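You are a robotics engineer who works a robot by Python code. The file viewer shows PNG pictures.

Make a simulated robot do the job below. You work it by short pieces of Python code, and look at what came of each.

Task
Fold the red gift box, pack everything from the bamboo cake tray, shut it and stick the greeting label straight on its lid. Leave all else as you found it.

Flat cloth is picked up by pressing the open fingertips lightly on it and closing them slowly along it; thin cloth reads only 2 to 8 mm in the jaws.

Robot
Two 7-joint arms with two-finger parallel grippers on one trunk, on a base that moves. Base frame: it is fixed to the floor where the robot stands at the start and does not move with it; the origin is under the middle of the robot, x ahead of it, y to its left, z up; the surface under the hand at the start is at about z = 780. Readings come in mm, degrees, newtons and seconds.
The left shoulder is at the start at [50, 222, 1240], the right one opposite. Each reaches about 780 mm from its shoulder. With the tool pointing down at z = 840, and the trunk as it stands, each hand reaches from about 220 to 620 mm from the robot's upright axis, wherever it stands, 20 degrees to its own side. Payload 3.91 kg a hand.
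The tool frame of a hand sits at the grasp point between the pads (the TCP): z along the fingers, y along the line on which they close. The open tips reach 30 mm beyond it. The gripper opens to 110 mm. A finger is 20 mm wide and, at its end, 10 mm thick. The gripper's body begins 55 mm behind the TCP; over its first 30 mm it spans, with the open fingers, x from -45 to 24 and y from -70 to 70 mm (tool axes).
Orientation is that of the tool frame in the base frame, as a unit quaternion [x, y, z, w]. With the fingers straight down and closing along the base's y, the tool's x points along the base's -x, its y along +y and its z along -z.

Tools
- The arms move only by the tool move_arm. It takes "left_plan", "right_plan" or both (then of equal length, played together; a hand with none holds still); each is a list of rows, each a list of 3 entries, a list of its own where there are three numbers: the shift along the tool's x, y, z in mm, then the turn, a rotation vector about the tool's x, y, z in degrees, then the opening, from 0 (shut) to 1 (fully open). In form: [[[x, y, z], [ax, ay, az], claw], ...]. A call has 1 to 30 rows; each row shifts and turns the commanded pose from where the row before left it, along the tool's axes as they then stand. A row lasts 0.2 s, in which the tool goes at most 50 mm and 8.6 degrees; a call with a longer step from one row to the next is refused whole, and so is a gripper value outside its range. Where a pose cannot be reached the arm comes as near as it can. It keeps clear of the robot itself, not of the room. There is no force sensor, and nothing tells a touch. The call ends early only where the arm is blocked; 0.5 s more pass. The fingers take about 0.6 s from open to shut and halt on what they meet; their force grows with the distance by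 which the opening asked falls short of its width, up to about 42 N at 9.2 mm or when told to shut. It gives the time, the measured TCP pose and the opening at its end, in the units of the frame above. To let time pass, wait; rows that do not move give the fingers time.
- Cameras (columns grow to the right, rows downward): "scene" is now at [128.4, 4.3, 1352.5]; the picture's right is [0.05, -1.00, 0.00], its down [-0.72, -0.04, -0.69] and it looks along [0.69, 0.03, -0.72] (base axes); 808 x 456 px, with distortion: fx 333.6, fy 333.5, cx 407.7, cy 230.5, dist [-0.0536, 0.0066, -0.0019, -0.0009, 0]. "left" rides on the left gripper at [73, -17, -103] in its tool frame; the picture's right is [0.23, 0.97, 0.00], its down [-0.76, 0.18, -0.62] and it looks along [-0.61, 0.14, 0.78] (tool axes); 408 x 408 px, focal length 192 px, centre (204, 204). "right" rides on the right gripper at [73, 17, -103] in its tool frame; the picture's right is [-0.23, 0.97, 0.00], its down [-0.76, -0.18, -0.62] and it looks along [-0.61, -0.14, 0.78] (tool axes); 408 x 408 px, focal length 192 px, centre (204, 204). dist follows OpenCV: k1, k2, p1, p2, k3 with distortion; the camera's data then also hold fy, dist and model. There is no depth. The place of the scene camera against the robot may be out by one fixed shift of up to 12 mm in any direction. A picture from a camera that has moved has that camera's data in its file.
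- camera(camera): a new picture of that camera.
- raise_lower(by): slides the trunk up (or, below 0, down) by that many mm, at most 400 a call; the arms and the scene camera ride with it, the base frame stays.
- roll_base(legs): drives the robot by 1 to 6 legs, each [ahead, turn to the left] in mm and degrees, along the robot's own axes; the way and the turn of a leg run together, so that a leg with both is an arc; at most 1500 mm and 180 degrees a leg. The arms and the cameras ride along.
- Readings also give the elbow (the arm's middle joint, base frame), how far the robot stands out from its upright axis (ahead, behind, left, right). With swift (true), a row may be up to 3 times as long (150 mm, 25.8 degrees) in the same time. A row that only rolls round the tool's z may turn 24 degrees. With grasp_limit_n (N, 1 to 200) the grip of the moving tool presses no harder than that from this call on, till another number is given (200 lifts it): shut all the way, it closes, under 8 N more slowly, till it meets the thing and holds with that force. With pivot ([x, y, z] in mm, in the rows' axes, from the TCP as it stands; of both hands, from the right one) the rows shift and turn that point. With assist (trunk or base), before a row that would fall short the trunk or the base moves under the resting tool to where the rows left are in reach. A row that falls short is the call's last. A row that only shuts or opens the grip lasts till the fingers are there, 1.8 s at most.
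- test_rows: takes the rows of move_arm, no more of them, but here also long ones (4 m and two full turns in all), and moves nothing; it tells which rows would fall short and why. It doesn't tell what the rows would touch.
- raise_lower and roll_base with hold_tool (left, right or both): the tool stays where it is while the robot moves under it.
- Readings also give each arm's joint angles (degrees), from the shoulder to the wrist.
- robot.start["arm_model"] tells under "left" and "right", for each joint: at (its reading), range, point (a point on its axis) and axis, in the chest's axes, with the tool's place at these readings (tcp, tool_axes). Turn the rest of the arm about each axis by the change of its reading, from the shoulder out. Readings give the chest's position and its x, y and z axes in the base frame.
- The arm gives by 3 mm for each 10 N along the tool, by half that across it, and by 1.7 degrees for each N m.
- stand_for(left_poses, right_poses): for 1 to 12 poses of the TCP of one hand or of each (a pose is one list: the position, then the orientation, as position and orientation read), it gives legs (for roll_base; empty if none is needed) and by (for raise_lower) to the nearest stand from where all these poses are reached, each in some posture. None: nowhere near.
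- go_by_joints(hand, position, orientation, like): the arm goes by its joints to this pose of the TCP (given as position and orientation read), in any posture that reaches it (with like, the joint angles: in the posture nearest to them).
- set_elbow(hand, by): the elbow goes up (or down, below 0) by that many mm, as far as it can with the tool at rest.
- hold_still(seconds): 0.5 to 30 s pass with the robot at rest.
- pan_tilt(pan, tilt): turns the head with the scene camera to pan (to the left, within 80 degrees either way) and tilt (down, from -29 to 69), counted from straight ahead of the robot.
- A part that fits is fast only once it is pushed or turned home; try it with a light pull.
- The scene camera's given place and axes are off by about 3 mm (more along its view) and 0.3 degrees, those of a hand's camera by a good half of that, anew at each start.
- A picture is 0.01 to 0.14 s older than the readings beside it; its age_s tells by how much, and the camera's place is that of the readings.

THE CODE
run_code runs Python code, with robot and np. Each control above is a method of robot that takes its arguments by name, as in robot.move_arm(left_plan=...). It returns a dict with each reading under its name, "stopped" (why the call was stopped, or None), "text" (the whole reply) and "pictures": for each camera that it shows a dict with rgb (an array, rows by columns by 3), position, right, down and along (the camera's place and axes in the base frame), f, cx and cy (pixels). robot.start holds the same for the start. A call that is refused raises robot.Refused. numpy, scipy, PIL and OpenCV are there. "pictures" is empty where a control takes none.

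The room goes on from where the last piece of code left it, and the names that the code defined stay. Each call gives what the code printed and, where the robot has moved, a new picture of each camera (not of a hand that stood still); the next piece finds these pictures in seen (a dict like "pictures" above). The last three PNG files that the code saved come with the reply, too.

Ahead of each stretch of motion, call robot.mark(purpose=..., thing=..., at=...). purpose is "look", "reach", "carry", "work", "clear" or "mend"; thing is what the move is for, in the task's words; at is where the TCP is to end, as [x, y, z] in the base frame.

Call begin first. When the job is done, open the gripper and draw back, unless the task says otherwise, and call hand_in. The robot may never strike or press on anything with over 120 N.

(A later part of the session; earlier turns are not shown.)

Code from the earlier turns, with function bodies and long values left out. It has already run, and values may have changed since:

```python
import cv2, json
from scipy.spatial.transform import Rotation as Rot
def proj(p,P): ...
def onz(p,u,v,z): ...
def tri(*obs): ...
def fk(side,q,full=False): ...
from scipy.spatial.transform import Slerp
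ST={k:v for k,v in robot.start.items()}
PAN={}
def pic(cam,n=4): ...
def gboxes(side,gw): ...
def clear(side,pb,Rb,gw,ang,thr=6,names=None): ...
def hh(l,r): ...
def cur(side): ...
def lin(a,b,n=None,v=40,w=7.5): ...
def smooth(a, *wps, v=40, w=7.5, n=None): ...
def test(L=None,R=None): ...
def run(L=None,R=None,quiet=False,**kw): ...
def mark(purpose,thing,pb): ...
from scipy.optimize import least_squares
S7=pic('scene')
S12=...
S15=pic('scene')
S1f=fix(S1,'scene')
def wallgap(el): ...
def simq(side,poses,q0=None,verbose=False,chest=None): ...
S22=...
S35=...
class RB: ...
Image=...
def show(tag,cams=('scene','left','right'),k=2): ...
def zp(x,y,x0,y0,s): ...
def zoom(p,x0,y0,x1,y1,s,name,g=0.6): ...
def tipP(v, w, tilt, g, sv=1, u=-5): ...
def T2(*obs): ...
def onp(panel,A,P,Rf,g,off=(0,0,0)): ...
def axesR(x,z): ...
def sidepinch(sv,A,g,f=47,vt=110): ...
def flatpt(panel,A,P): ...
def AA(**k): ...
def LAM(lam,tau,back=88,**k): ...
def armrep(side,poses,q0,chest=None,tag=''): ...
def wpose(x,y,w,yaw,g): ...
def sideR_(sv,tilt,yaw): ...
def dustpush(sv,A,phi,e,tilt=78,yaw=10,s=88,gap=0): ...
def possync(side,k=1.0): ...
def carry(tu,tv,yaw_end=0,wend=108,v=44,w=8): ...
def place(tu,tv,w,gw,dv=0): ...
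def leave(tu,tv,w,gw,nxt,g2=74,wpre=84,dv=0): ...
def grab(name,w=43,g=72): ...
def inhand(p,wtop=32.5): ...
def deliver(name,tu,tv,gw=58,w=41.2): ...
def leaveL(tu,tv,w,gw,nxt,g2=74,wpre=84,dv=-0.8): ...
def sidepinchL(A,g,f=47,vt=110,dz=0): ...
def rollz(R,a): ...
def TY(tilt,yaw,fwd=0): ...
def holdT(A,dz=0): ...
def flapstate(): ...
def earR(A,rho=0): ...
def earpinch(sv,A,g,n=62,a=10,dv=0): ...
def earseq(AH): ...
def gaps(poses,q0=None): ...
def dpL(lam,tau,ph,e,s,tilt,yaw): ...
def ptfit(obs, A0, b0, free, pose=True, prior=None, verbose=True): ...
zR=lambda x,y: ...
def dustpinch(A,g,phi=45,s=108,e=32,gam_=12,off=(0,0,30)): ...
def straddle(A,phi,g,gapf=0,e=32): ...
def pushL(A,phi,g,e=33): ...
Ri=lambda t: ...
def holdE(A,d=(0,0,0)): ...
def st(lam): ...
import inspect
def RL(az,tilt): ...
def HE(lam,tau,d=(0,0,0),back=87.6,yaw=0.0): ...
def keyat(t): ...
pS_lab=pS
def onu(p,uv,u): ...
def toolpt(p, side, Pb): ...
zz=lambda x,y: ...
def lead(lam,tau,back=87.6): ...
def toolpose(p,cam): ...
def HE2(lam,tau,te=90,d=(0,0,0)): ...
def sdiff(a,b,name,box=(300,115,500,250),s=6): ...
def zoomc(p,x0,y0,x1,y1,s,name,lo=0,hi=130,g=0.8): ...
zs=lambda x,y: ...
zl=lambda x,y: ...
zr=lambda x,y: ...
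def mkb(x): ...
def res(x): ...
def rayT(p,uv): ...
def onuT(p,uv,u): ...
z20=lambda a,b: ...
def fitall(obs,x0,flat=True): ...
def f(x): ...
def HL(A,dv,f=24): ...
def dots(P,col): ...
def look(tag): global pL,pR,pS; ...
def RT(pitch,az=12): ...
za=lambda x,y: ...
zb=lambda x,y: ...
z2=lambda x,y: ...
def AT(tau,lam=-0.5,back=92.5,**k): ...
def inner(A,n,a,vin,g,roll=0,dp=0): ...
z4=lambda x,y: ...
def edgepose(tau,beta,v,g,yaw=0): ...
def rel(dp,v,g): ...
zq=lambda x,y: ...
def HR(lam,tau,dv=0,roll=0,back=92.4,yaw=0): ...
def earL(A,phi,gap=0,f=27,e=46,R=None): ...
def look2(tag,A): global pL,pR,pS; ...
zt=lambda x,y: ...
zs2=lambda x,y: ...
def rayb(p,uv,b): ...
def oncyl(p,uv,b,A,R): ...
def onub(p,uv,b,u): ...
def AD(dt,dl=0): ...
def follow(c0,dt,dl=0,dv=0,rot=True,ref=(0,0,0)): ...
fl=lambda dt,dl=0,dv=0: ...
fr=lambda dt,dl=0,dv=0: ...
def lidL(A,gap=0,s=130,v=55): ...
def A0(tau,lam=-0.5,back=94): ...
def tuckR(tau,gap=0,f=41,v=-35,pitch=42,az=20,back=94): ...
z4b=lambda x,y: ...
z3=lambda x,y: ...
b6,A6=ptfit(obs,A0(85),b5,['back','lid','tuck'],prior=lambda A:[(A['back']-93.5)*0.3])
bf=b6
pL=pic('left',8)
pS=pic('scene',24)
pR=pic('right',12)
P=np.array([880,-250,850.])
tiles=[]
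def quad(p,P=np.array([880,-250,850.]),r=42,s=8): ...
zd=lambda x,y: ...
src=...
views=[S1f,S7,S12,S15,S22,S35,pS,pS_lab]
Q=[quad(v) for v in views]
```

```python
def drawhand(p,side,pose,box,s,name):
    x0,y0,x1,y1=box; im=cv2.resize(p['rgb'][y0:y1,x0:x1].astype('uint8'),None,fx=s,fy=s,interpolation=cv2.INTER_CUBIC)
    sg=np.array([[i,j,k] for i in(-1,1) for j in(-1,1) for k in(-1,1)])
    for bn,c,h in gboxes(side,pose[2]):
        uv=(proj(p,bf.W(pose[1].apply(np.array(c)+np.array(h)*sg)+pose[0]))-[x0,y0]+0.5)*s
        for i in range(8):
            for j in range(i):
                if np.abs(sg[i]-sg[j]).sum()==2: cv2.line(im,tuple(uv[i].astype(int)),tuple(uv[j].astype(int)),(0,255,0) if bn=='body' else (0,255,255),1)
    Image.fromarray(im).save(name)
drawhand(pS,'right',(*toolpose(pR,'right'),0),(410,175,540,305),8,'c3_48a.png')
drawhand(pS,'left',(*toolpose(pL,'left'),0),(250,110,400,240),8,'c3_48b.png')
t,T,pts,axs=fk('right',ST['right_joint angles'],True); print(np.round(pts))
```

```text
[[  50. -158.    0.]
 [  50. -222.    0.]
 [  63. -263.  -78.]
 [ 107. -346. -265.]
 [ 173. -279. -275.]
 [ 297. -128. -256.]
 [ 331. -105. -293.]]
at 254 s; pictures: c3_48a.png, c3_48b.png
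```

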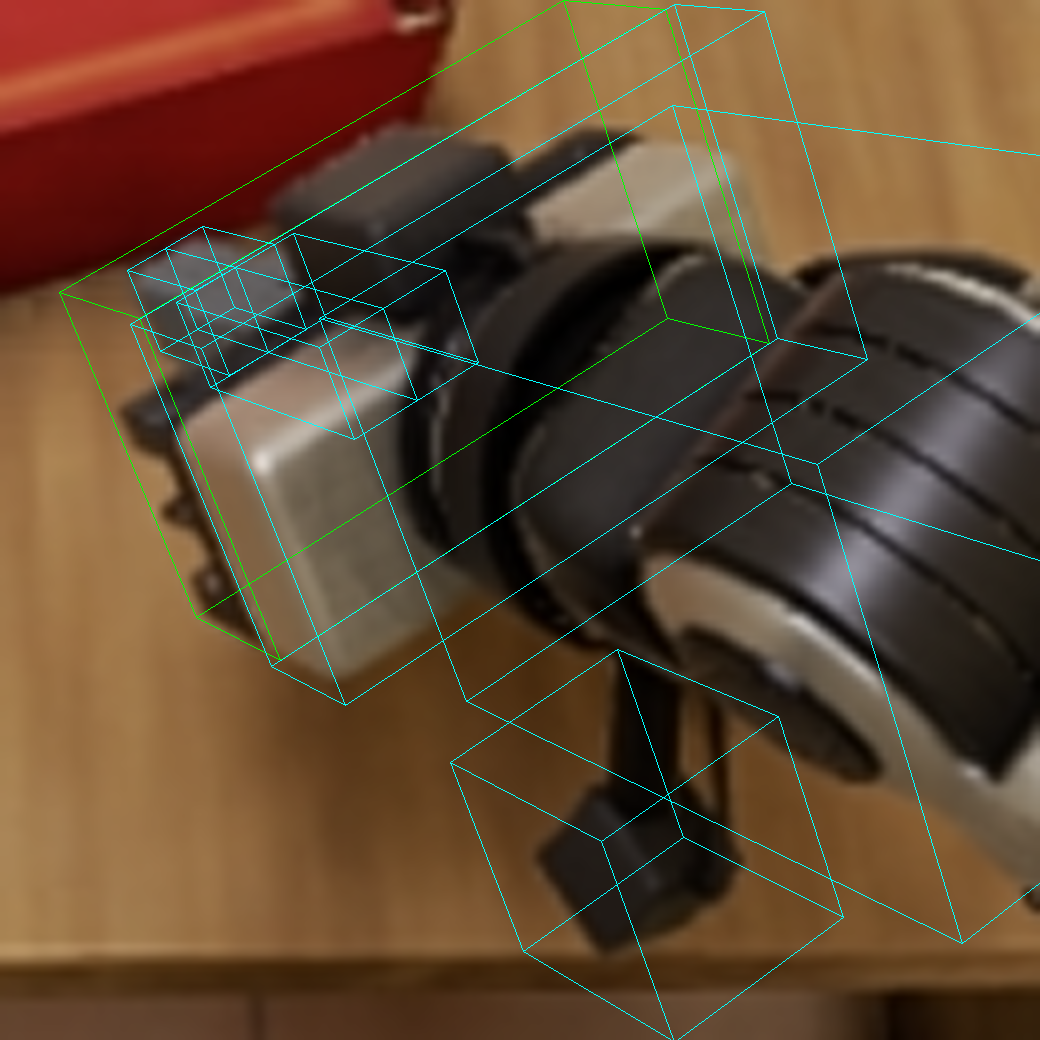

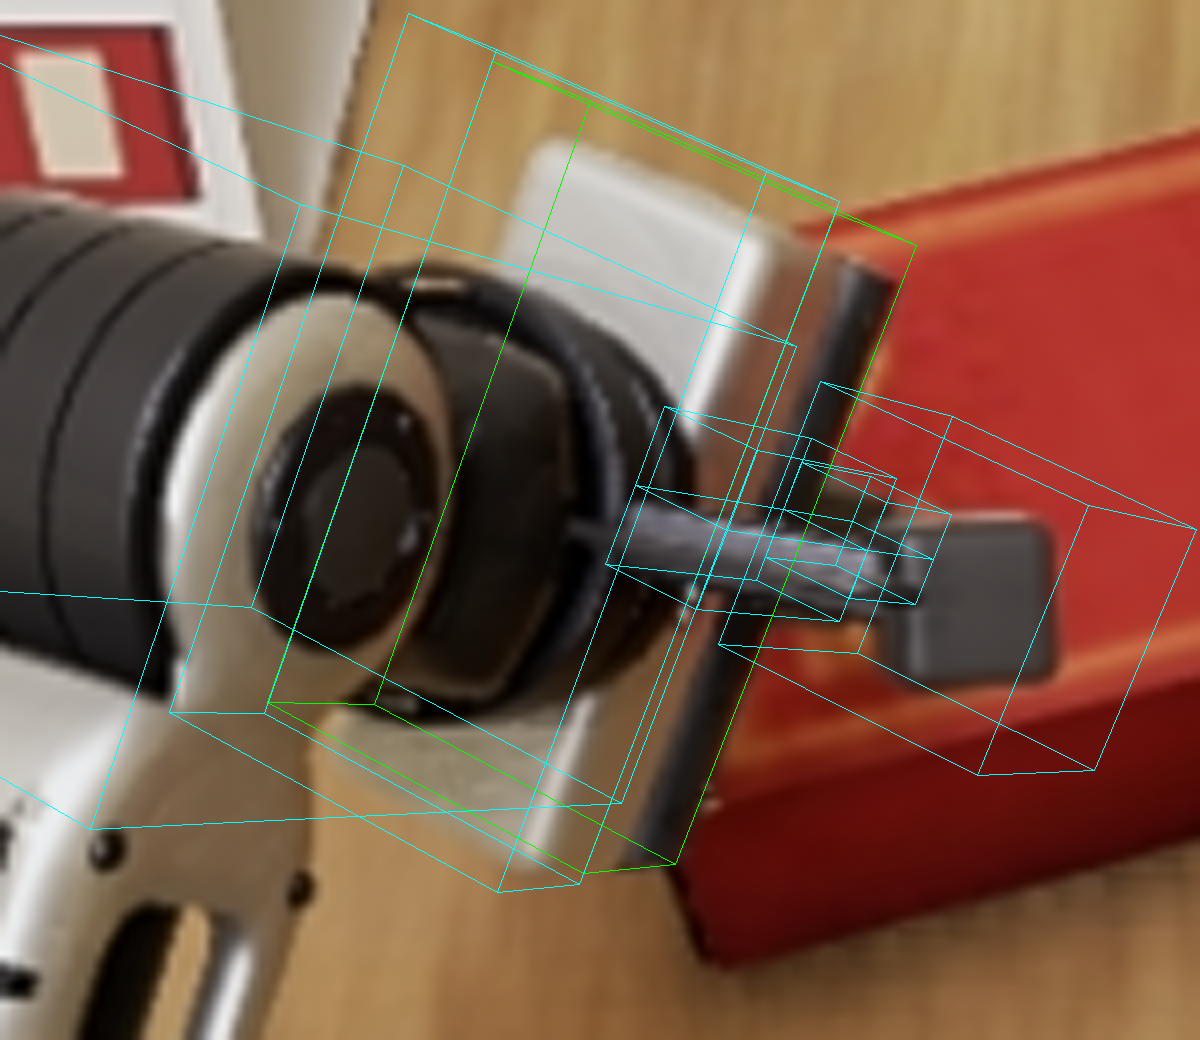

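```python
show('d1')
```

```text
at 254 s; pictures: d1_scene.png, d1_left.png, d1_right.png
```

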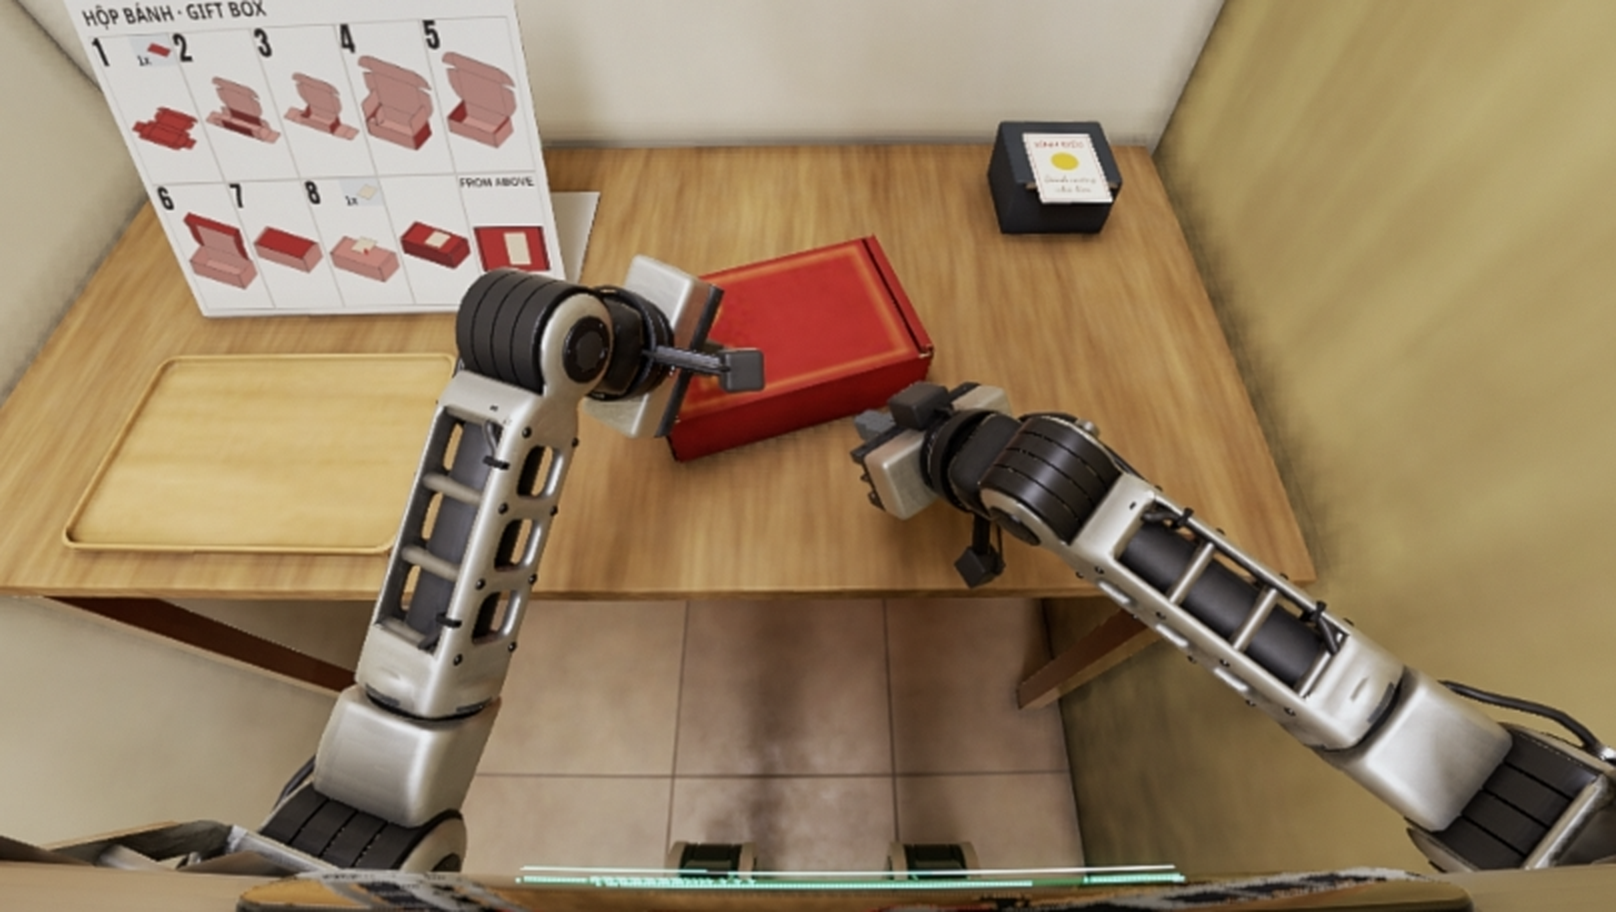

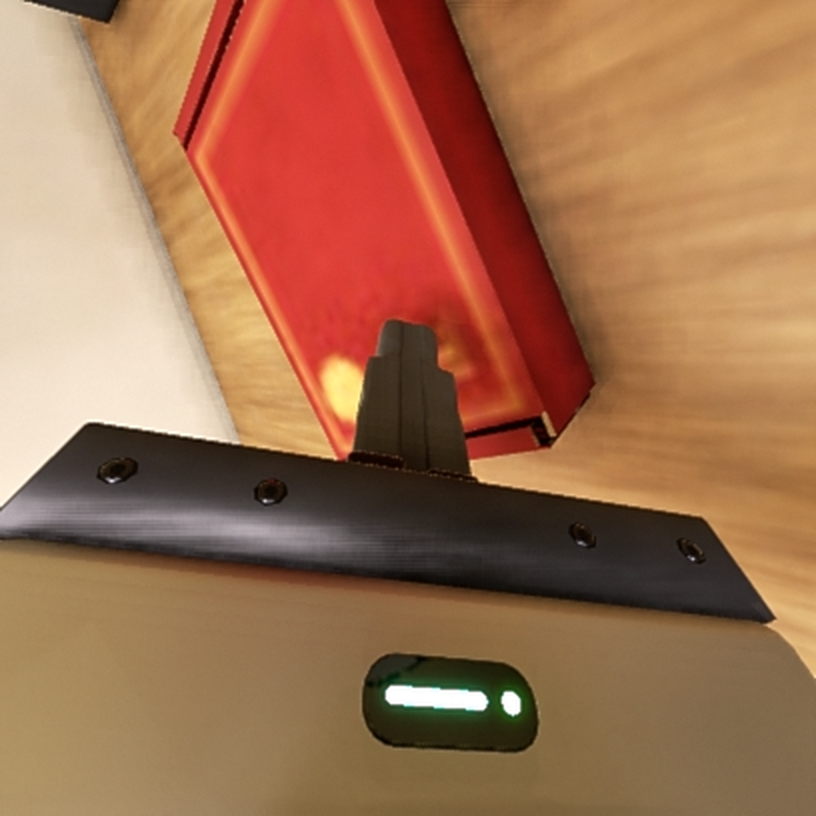

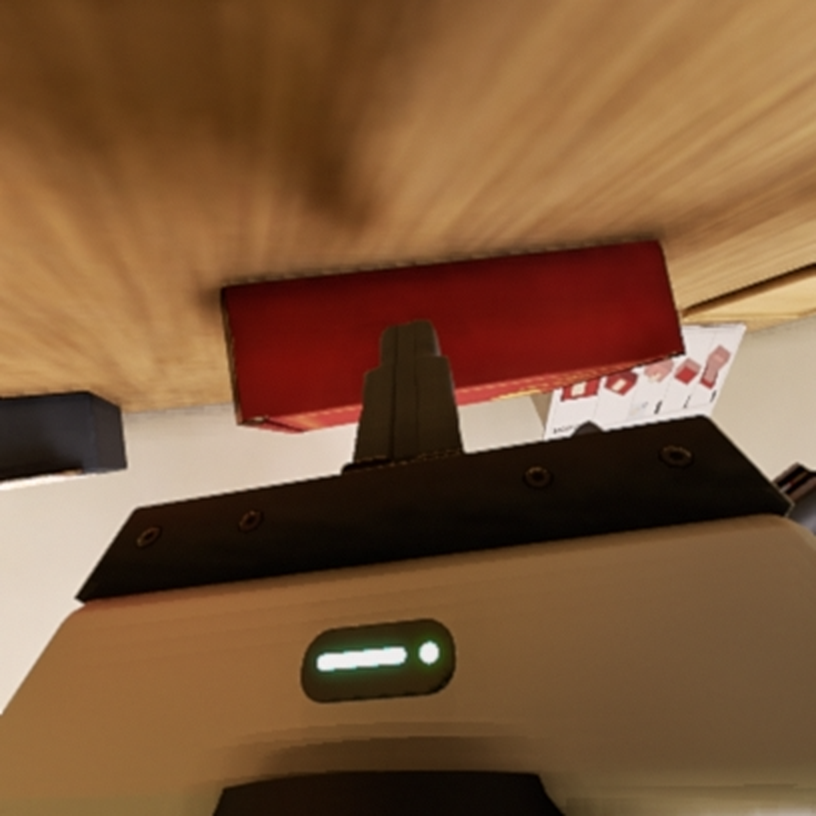

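```python
pS=pic('scene',8); pR=pic('right',8); pL=pic('left',8)
zoom(pS,480,50,580,130,10,'d2_disp.png',g=0.7)
zoom(pS,150,80,285,150,9,'d2_sheet.png',g=1.0)
zoom(pR,0,180,80,260,10,'d2_rdisp.png',g=0.6)
print(quad(pS))
print(PAN.keys() if hasattr(PAN,'keys') else PAN)
print(PAN['lid'] if 'lid' in PAN else '')
print(A6)
print(ST['text'])
```

```text
[[510.61298   66.41928 ]
 [543.57605   66.60503 ]
 [556.41583  100.332214]
 [520.4511   100.299355]]
dict_keys(['base', 'front', 'back', 'lid', 'tuck', 'feL', 'beL', 'sideL', 'spineL', 'innerL', 'dustL', 'teL', 'feR', 'beR', 'sideR', 'spineR', 'innerR', 'dustR', 'teR'])
('back', (145, 0), (0, -1), [(145, -109), (145, 109), (301.5, 109), (301.5, -109)])
{'base': 0.0, 'front': 88, 'back': np.float64(91.1722437755691), 'lid': np.float64(88.74613914764943), 'tuck': np.float64(84.483035162532), 'feL': 90, 'beL': 90, 'sideL': 90, 'spineL': 90, 'innerL': 90, 'dustL': 88, 'teL': 90, 'feR': 90, 'beR': 90, 'sideR': 90, 'spineR': 90, 'innerR': 90, 'dustR': 83, 'teR': 90}
clock: 253.6
left_position: [588.9, 141.6, 906.6]
left_orientation: [-0.435, 0.837, -0.293, 0.157]
left_width: 0.0
left_joint angles: [4.9, 4.0, -17.1, 113.7, 12.4, -78.8, 80.2]
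left_elbow: [248.4, 315.8, 943.5]
right_position: [543.7, 4.8, 854.4]
right_orientation: [-0.235, 0.883, 0.103, 0.394]
right_width: 0.1
right_joint angles: [9.2, 27.3, -47.0, 110.3, 9.5, -49.7, 21.2]
right_elbow: [212.5, -267.8, 974.0]
left joints allow a turn about the tool's z of: [360.0, -20.0]
right joints allow a turn about the tool's z of: [80.0, -300.0]
trunk travel left (down, up): [-479.0, 4.0]
robot x, y, heading: [137.5, 87.7, -4.7]
stands out: [476.0, 293.0, 293.0, 416.0]
chest position: [135.8, 88.5, 1237.1]
chest axes: [[0.9967, -0.0815, -0.0001], [0.0815, 0.9967, 0.0], [0.0001, 0.0, 1.0]]
head pan, tilt: [0.1, 60.1]
at 254 s; pictures: d2_disp.png, d2_sheet.png, d2_rdisp.png
```

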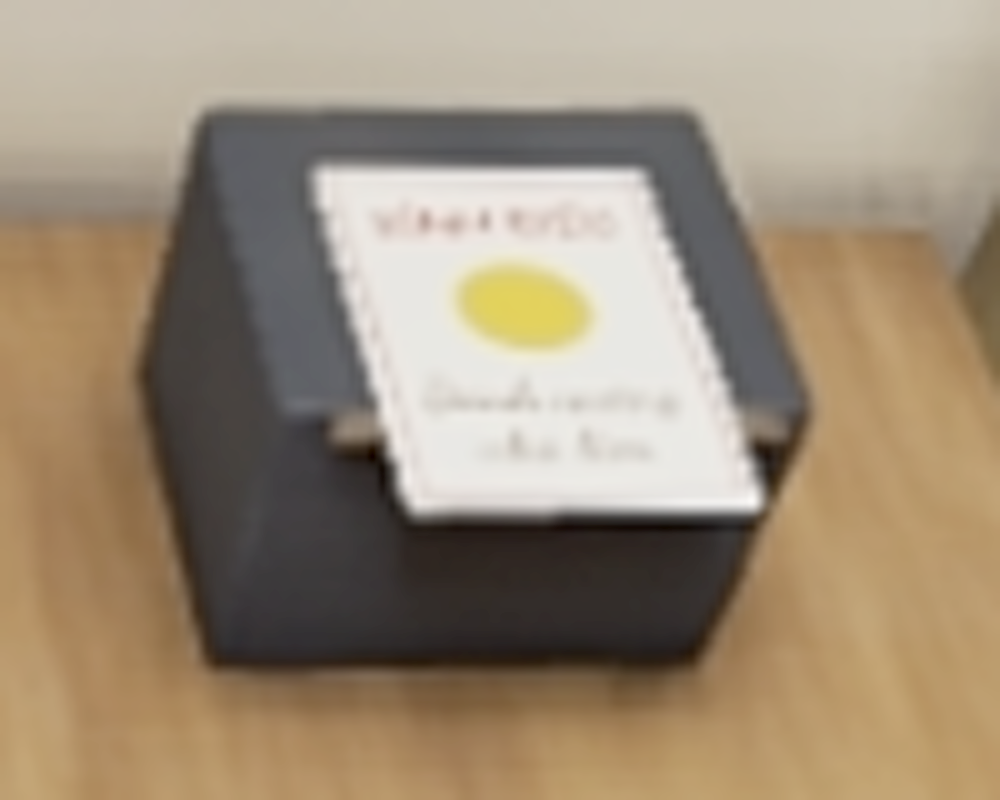

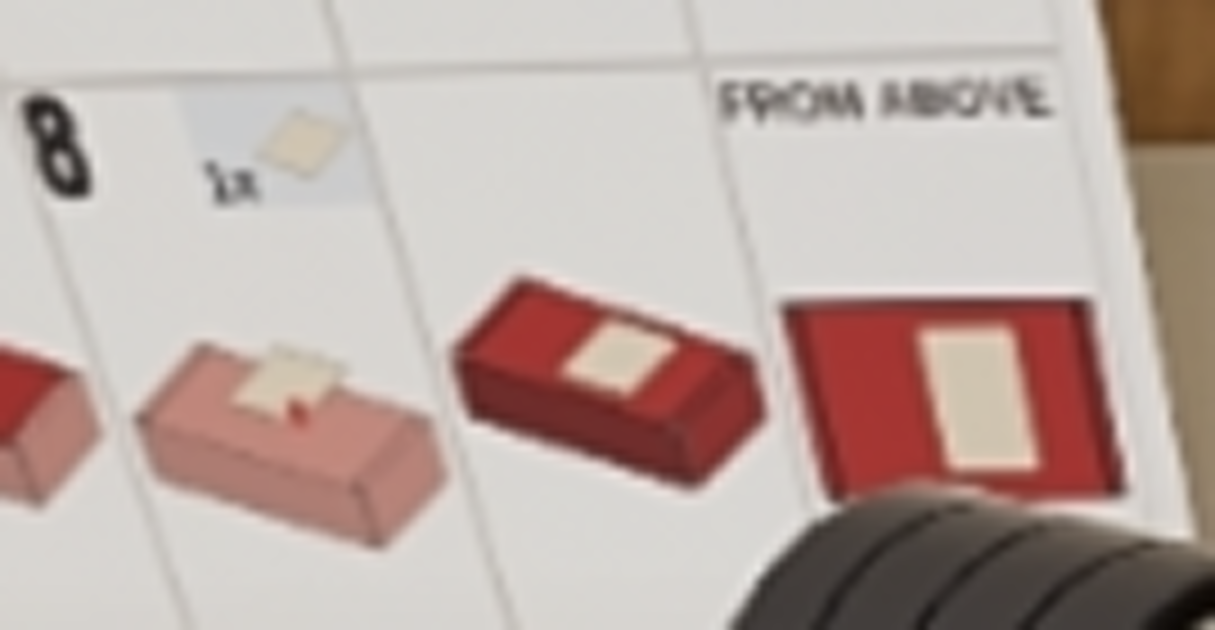

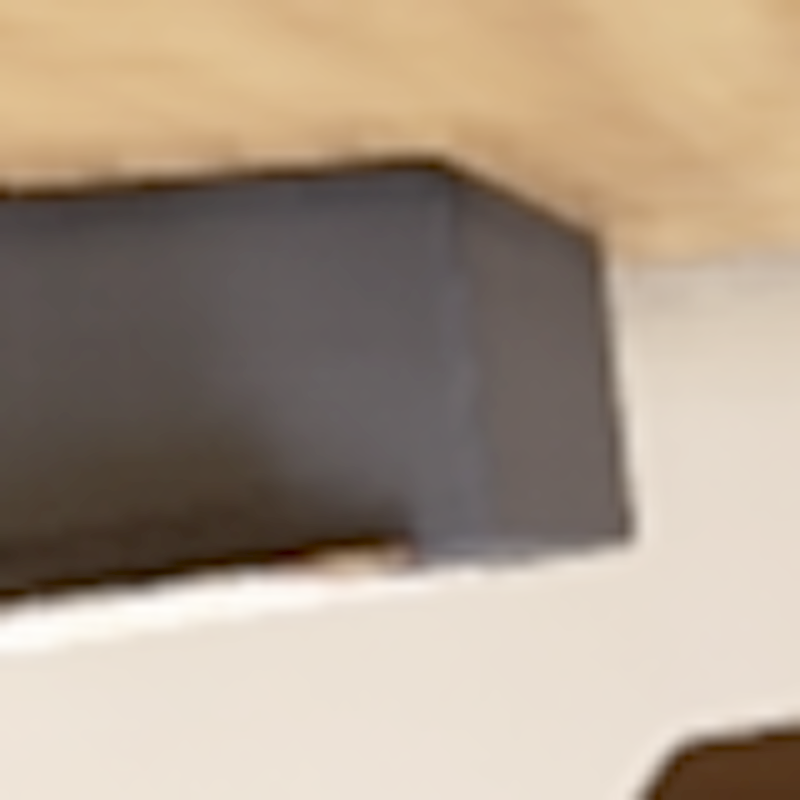

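```python
AC=dict(A6,tuck=90)
def RH(head,pitch,roll=0):
    # base frame: fingers along heading, pitched down, closing vertically, camera to the left
    a=np.radians(head); t=np.radians(pitch)
    R=axesR([-np.sin(a),np.cos(a),0],[np.cos(a)*np.cos(t),np.sin(a)*np.cos(t),-np.sin(t)])
    return R*Rot.from_euler('z',roll,degrees=True)
def PB(p,R,g): return (bf.B(np.array(p,float)),bf.R.inv()*R,g)
a=cur('right'); print(a[0],bf.W(a[0]))
pre=PB([735,-234.5,856],RH(-2.4,2),32)
gr=PB([793,-237,854],RH(-2.4,2),32)
S=Slerp([0,1],Rot.concatenate([a[1],pre[1]]))
print(np.degrees((a[1].inv()*pre[1]).magnitude()))
w1=(bf.B([560,-80,885]),S(0.35),10)
w2=(bf.B([630,-185,885]),S(0.75),25)
P=smooth(a,w1,w2,pre,v=35,w=7.5)
print(len(P))
for p in P: print(bf.W(p[0]).round(),clear('right',p[0],p[1],p[2],AC,thr=20))
o=simq('right',P+[gr],verbose=True)
test(None,P+lin(pre,gr,2))
```

```text
[-143.74499023  -49.08278417   75.9636634 ] [543.62581194   5.78601062 855.9636634 ]
111.31263791724366
15
[546. -10. 864.] []
[549. -25. 872.] []
[552. -42. 878.] []
[555. -58. 883.] []
[559. -76. 885.] []
[564. -93. 885.] []
[ 572. -111.  885.] []
[ 583. -129.  885.] []
[ 596. -147.  885.] []
[ 610. -164.  885.] []
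[ 626. -181.  885.] []
[ 644. -197.  883.] []
[ 670. -210.  877.] []
[ 701. -223.  867.] []
[ 735. -235.  856.] [('table', 'body', 20.0), ('table', 'body2', 19.0)]
[-145.  -65.   84.] [  6.  30. -43. 112.  12. -45.  25.] 0.0 0.0 [ 200. -275.  975.]
[-145.  -81.   92.] [  3.  31. -39. 113.  13. -40.  28.] 0.0 0.0 [ 186. -282.  977.]
[-146.  -97.   98.] [  0.  32. -35. 113.  15. -34.  32.] 0.0 0.0 [ 173. -286.  979.]
[-146. -114.  103.] [ -3.  33. -32. 112.  17. -29.  35.] 0.0 0.0 [ 160. -289.  980.]
[-146. -132.  105.] [ -5.  33. -28. 111.  19. -23.  38.] 0.0 0.0 [ 149. -289.  981.]
[-145. -150.  105.] [ -7.  32. -25. 109.  21. -18.  40.] 0.0 0.0 [ 141. -288.  981.]
[-141. -169.  105.] [ -8.  32. -23. 107.  24. -13.  43.] 0.0 0.0 [ 138. -286.  980.]
[-134. -189.  105.] [ -8.  31. -21. 103.  28.  -8.  46.] 0.0 0.0 [ 140. -283.  979.]
[-125. -209.  105.] [ -6.  30. -20. 100.  31.  -4.  49.] 0.0 0.0 [ 145. -280.  976.]
[-114. -229.  105.] [ -5.  29. -19.  96.  34.  -1.  51.] 0.0 0.0 [ 153. -276.  973.]
[-102. -249.  105.] [ -2.  28. -18.  92.  37.   2.  54.] 0.0 0.0 [ 164. -270.  970.]
[ -88. -268.  103.] [  1.  26. -17.  87.  40.   5.  57.] 0.0 0.0 [ 179. -263.  967.]
[ -65. -287.   97.] [  6.  24. -18.  79.  42.   8.  60.] 0.0 0.0 [ 204. -254.  965.]
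[ -38. -306.   87.] [ 13.  21. -21.  68.  45.  13.  65.] 0.0 0.0 [ 239. -246.  969.]
[  -7. -324.   76.] [ 22.  19. -25.  54.  46.  19.  72.] 0.0 0.0 [ 281. -235.  979.]
[  49. -339.   74.] [ 42.  12. -41.  21.  41.  31.  91.] 0.0 0.0 [ 370. -204. 1029.]
right wallgap [43, 36, 30, 27, 25, 26, 28, 30, 34, 39, 46, 54, 65, 76, 90, 128] maxerr 0.0 qmin [ -8.  12. -43.  21.  12. -45.  25.] qmax [ 42.  33. -17. 113.  46.  31.  91.] end [ 42.  12. -41.  21.  41.  31.  91.]
test 17 rows: every row is in reach
at 254 s; pictures: scene
```

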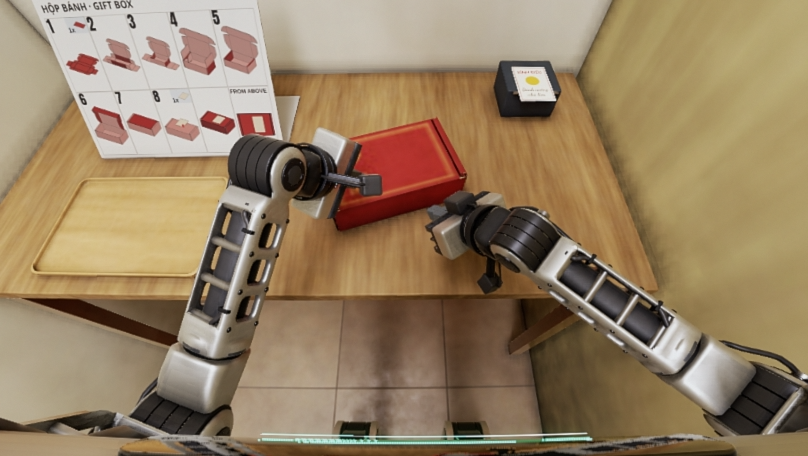

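```python
w1=(bf.B([578,-75,890]),S(0.33),10)
w2=(bf.B([660,-185,888]),S(0.75),25)
P=smooth(a,w1,w2,pre,v=35,w=7.5)
cl=[clear('right',p[0],p[1],p[2],AC,thr=15) for p in P]; print(cl)
print([hh(cur('left'),p)[0] for p in P[:6]])
o=simq('right',P)
t=test(None,P)
if 'every row' in t and not any(cl) and min(wallgap(x[3]) for x in o)>25:
    mark('reach','greeting label',gr[0])
    run(None,P)
    print(wallgap(ST['right_elbow']))
    pS1=pic('scene',6); pR1=pic('right',6)
    zoom(pR1,0,0,408,408,2,'d3_r.png',g=0.8)
    zoom(pS1,440,40,620,200,5,'d3_s.png',g=0.8)
```

```text
[[], [], [], [], [], [], [], [], [], [], [], [], [], [], []]
[69.3, 81.4, 97.8, 118.3, 137.1, 152.6]
right wallgap [43, 36, 31, 29, 28, 30, 31, 34, 37, 42, 48, 56, 65, 75, 87] maxerr 0.0 qmin [ -2.  20. -43.  54.  12. -45.  24.] qmax [ 22.  32. -20. 112.  50.  20.  70.] end [ 22.  20. -27.  54.  50.  20.  70.]
test 15 rows: every row is in reach
left meas [-70.9  74.2 126.6] err [-0.4 -0.6  0.5] rot [-0.4 -0.9  0.2] w 0.0 q [  5.   4. -17. 114.  12. -79.  80.] elbow [248. 318. 941.]
right meas [  -6.7 -324.2   72.9] err [ 0.4  0.  -3.1] rot [-0.3  0.  -0. ] w 32.0 q [ 22.  20. -28.  53.  50.  21.  71.] elbow [ 284. -241.  983.]
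clock 257.2 chest [135.7, 88.6, 1237.2]
84.763106
at 257 s; pictures: scene, right, d3_r.png, d3_s.png
```

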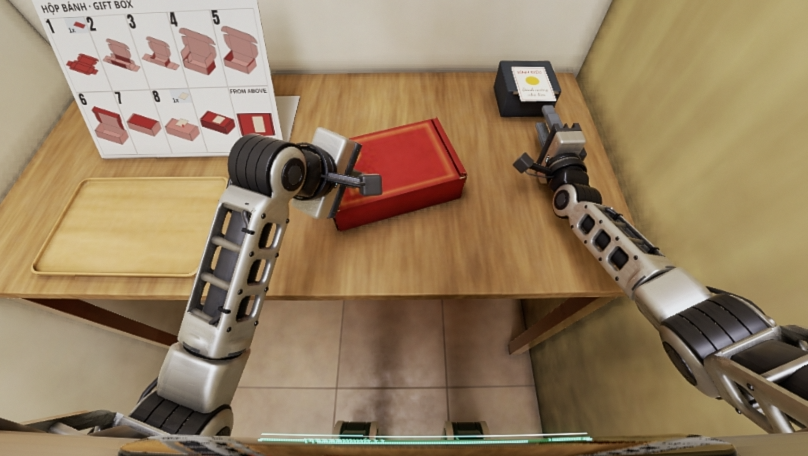

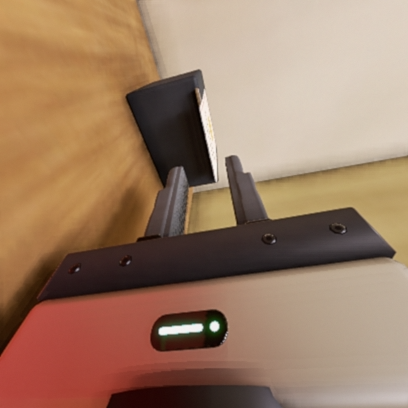

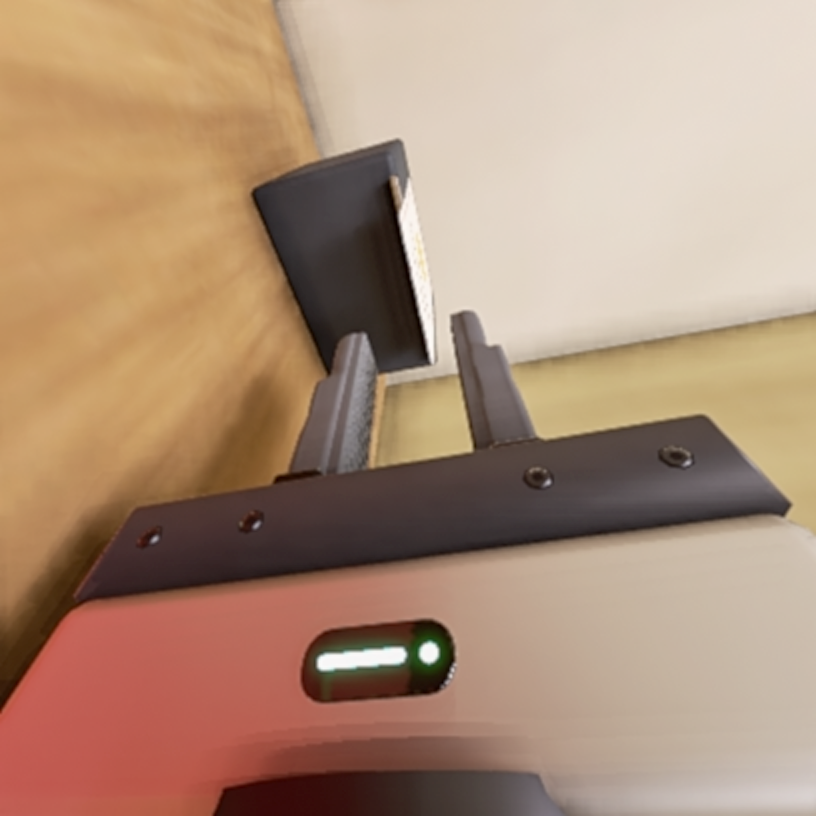

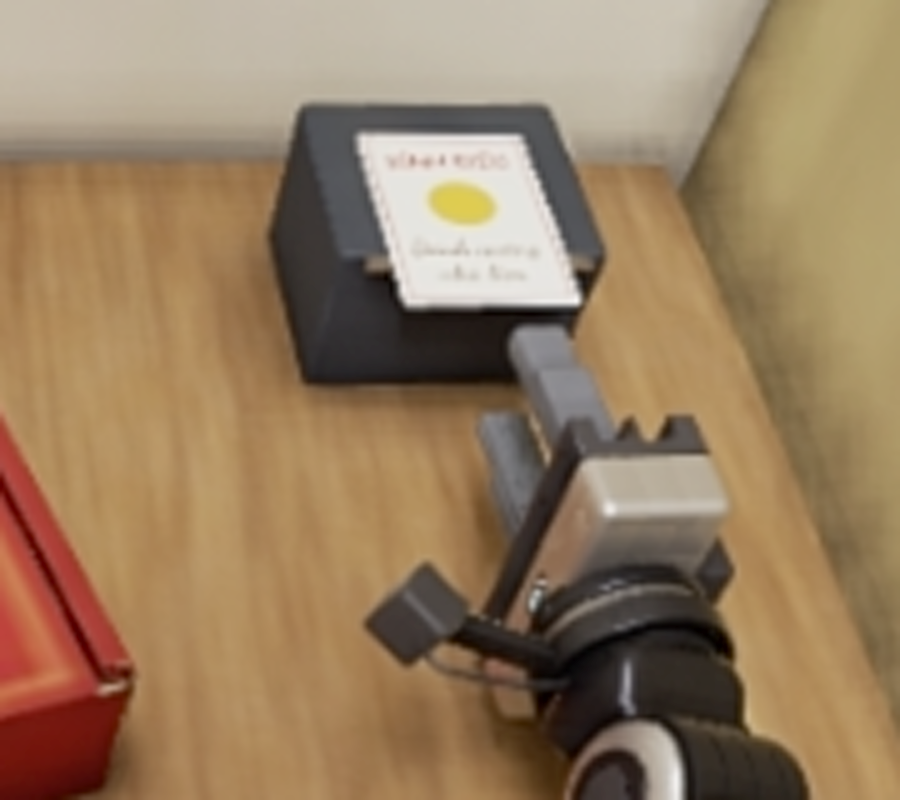

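```python
pR1=pic('right',10); pS1=pic('scene',8)
x0,y0,s=170,70,8
zoomc(pR1,x0,y0,x0+80,y0+125,s,'d4_r.png',lo=0,hi=255,g=1.0)
q=quad(pS1); print(q)
for z in (851,853,855,857):
    C=np.array([onz(pS1,u,v,z) for u,v in q]); print(z,C.round(1).tolist(),((proj(pR1,C)-[x0,y0]+0.5)*s).round().tolist())
print(toolpose(pR1,'right')[0],bf.W(toolpose(pR1,'right')[0]),pR1['position'])
```

```text
[[510.59534   66.419174]
 [543.5639    66.60496 ]
 [556.4394   100.36418 ]
 [520.4531   100.29375 ]]
851 [[930.6, -208.1, 851.0], [925.9, -285.1, 851.0], [808.8, -277.8, 851.0], [813.5, -200.3, 851.0]] [[267.0, 161.0], [355.0, 599.0], [358.0, 911.0], [221.0, 308.0]]
853 [[927.6, -206.8, 853.0], [923.0, -283.5, 853.0], [806.4, -276.3, 853.0], [811.1, -199.0, 853.0]] [[277.0, 153.0], [364.0, 596.0], [370.0, 909.0], [235.0, 298.0]]
855 [[924.7, -205.5, 855.0], [920.1, -281.9, 855.0], [804.0, -274.7, 855.0], [808.7, -197.8, 855.0]] [[287.0, 145.0], [373.0, 592.0], [383.0, 908.0], [250.0, 287.0]]
857 [[921.8, -204.3, 857.0], [917.2, -280.3, 857.0], [801.6, -273.1, 857.0], [806.3, -196.6, 857.0]] [[297.0, 137.0], [382.0, 589.0], [396.0, 906.0], [265.0, 276.0]]
[  -6.29787133 -324.5516426    72.2526587 ] [ 735.90527757 -234.63738582  852.2526587 ] [ 634.46092374 -156.87369702  871.52717272]
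at 257 s; pictures: d4_r.png
```

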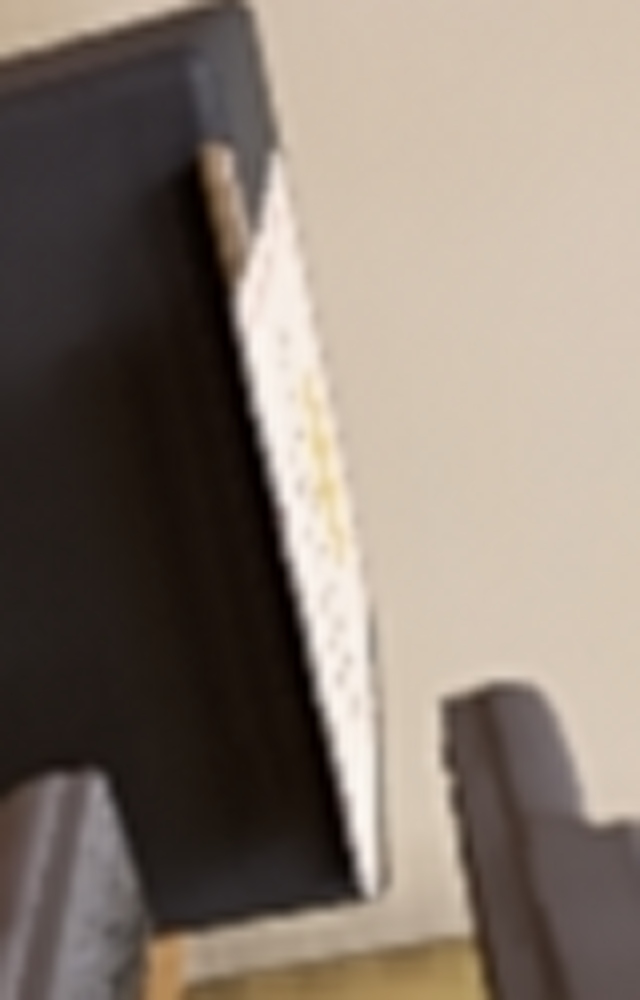

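```python
hd=-3.6; e=np.array([808.8,-237.6,0]); d=np.array([np.cos(np.radians(hd)),np.sin(np.radians(hd)),0])
tcp=e+d*(15-30); tcp[2]=856.5
gr=PB(tcp,RH(hd,2),22)
a=cur('right')
P=[(a[0]+(gr[0]-a[0])*t, Slerp([0,1],Rot.concatenate([a[1],gr[1]]))(t), 32+(22-32)*t) for t in (0.3,0.58,0.8,0.93,1.0)]
o=simq('right',P); t=test(None,P)
if 'every row' in t:
    mark('reach','greeting label',gr[0])
    run(None,P)
    pR2=pic('right',8); pS2=pic('scene',4)
    print(bf.W(toolpose(pR2,'right')[0]),ST['right_position'])
    zoomc(pR2,150,40,270,240,5,'d5_r.png',lo=0,hi=255,g=0.8)
    zoom(pS2,470,45,600,160,7,'d5_s.png',g=0.8)
```

```text
right wallgap [94, 102, 112, 121, 127] maxerr 0.1 qmin [ 27.  13. -41.  23.  45.  22.  73.] qmax [ 41.  19. -30.  48.  49.  30.  86.] end [ 41.  13. -41.  23.  45.  30.  86.]
test 5 rows: every row is in reach
left meas [-70.9  74.2 126.5] err [-0.4 -0.6  0.4] rot [-0.4 -0.9  0.2] w 0.0 q [  5.   4. -17. 114.  12. -79.  80.] elbow [248. 318. 941.]
right meas [  49.7 -339.6   74.6] err [-0.2 -0.9 -1.9] rot [-0.3  0.2  0.3] w 25.9 q [ 42.  12. -41.  22.  44.  30.  87.] elbow [ 368. -206. 1028.]
clock 258.7 chest [135.7, 88.4, 1237.1]
[ 794.36274729 -239.23711964  855.62892688] [793.8, -237.6, 854.6]
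at 259 s; pictures: scene, right, d5_r.png, d5_s.png
```

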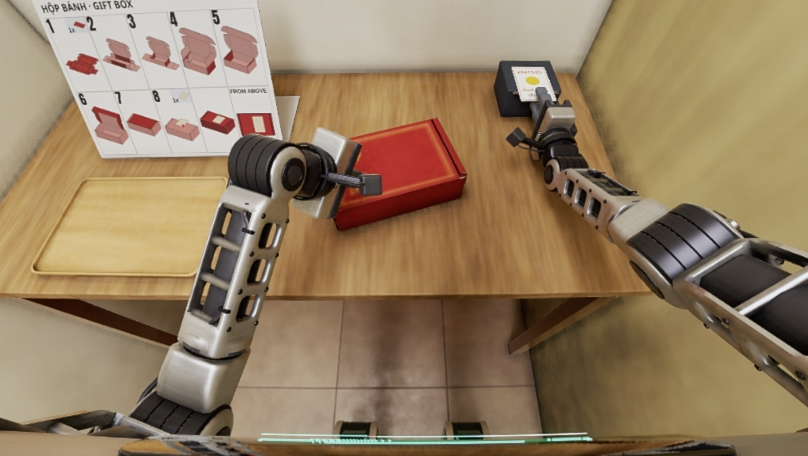

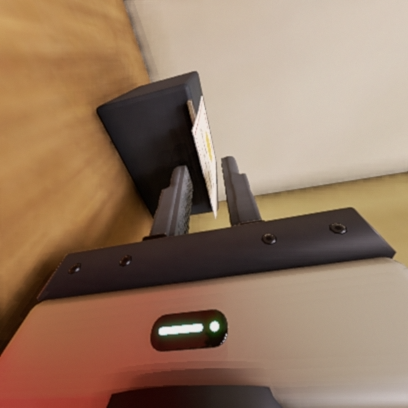

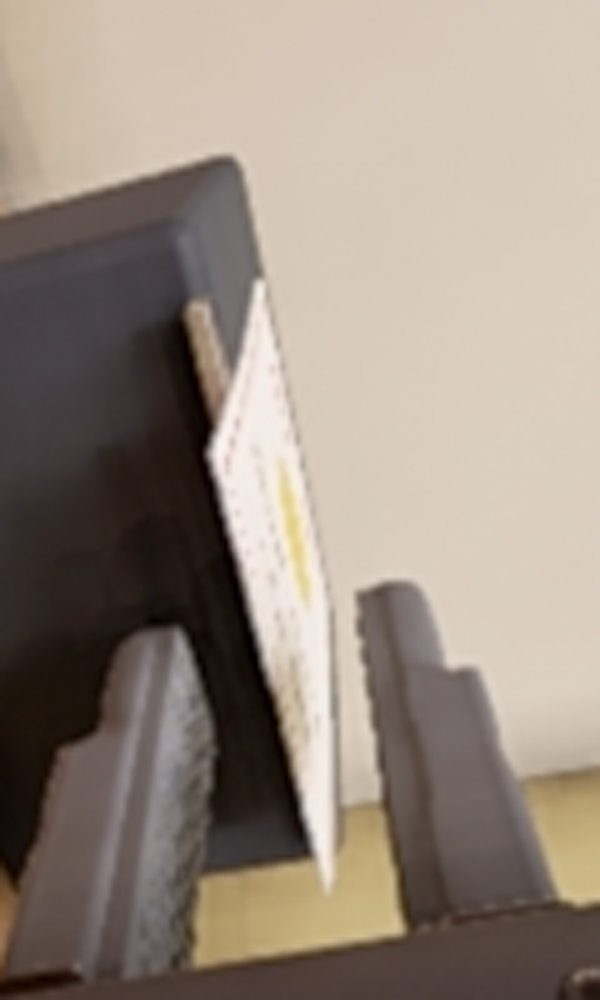

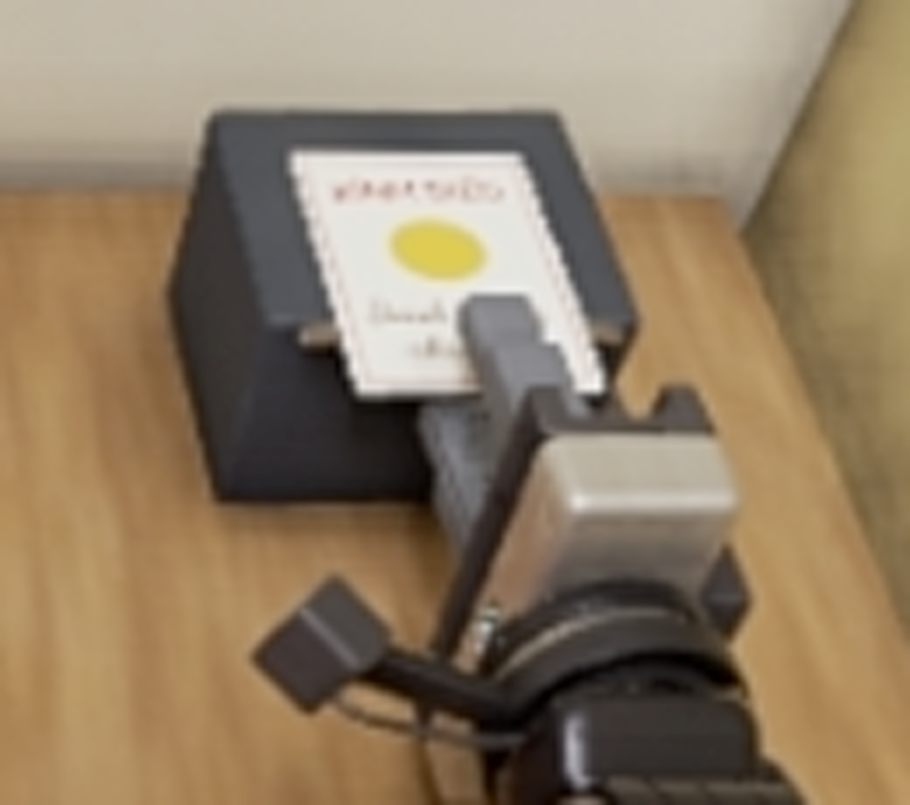

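```python
LW,LL=77.2,116.8
LC=np.array([[LL/2,LW/2,0],[LL/2,-LW/2,0],[-LL/2,-LW/2,0],[-LL/2,LW/2,0]])  # far-left, far-right, near-right, near-left
def labfit(obs,x0,sig=None):
    # obs: (pic, corner index, pixel); x = centre xyz, yaw, pitch(down at far end +), roll
    def P(x): return Rot.from_euler('ZYX',x[3:6],degrees=True).apply(LC)+x[:3]
    def res(x):
        C=P(x); return np.concatenate([proj(p,C[i])-np.array(uv) for p,i,uv in obs]+([ (x-np.array(x0))/np.array(sig)] if sig is not None else []))
    s=least_squares(res,np.array(x0,float)); print('label',s.x.round(2),np.round(s.fun[:2*len(obs)].reshape(-1,2),1).tolist())
    return s.x,P(s.x)
def zq(x,y,x0,y0,s): return (x/s+x0-0.5,y/s+y0-0.5)
obs=[(pR2,0,zq(260,280,150,40,5)),(pR2,2,zq(328,895,150,40,5)),(pR2,3,zq(208,455,150,40,5))]
x,C=labfit(obs,[867,-241.4,853,-3.6,0,0],sig=[5,5,5,1,0.3,0.3])
tp,tR=toolpose(pR2,'right')
print('tool frame corners',tR.inv().apply(bf.B(C)-tp).round(1))
print(((proj(pR2,bf.W(tp+tR.apply([[10,12.9,30],[10,-12.9,30],[-10,-12.9,30],[0,0,30]])))-[150,40]+0.5)*5).round())
```

```text
label [ 8.6965e+02 -2.4475e+02  8.5457e+02 -3.5200e+00 -7.0000e-02 -5.0000e-02] [[-0.5, -0.1], [-0.3, 0.4], [0.5, -0.2]]
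tool frame corners [[ 37.3   4.3 134. ]
 [-39.9   3.8 133.7]
 [-39.5  -0.7  17. ]
 [ 37.7  -0.3  17.2]]
[[348. 589.]
 [184. 624.]
 [217. 730.]
 [279. 663.]]
at 259 s; pictures: none, as the robot has not moved
```

```python
a=cur('right')
g0=(a[0],a[1],0)
dB=bf.R.inv().apply(d)
pl=(a[0]-dB*16+np.array([0,0,7]),a[1],0)
mark('reach','greeting label',a[0])
run(None,[g0],grasp_limit_n=200)
pR3=pic('right',4)
mark('work','greeting label',pl[0])
run(None,lin(g0,pl,5))
pR4=pic('right',8); pS4=pic('scene',6)
zoomc(pR3,150,40,270,240,4,'d6_r0.png',lo=0,hi=255,g=0.8)
zoomc(pR4,150,40,270,240,4,'d6_r.png',lo=0,hi=255,g=0.8)
zoom(pS4,470,45,600,160,7,'d6_s.png',g=0.8)
```

```text
left meas [-71.   74.4 126.6] err [-0.4 -0.4  0.5] rot [-0.4 -0.9  0.2] w 0.0 q [  5.   4. -17. 114.  12. -79.  80.] elbow [248. 318. 941.]
right meas [  50.  -339.6   77.3] err [ 0.1 -0.9  0.8] rot [-0.2 -0.3  0.3] w 0.0 q [ 42.  12. -41.  22.  44.  30.  87.] elbow [ 368. -206. 1028.]
clock 259.2 chest [135.4, 88.7, 1237.2]
left meas [-70.5  74.1 126.3] err [ 0.  -0.7  0.2] rot [-0.2 -0.7  0.2] w 0.0 q [  5.   4. -17. 114.  12. -79.  80.] elbow [248. 318. 941.]
right meas [  34.3 -335.7   81.8] err [-0.2 -1.3 -1.7] rot [-0.1  0.   0.2] w 0.0 q [ 34.  16. -33.  38.  48.  24.  77.] elbow [ 336. -223. 1005.]
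clock 260.5 chest [136.2, 88.4, 1237.1]
at 261 s; pictures: scene, right, d6_r0.png, d6_r.png, d6_s.png
```

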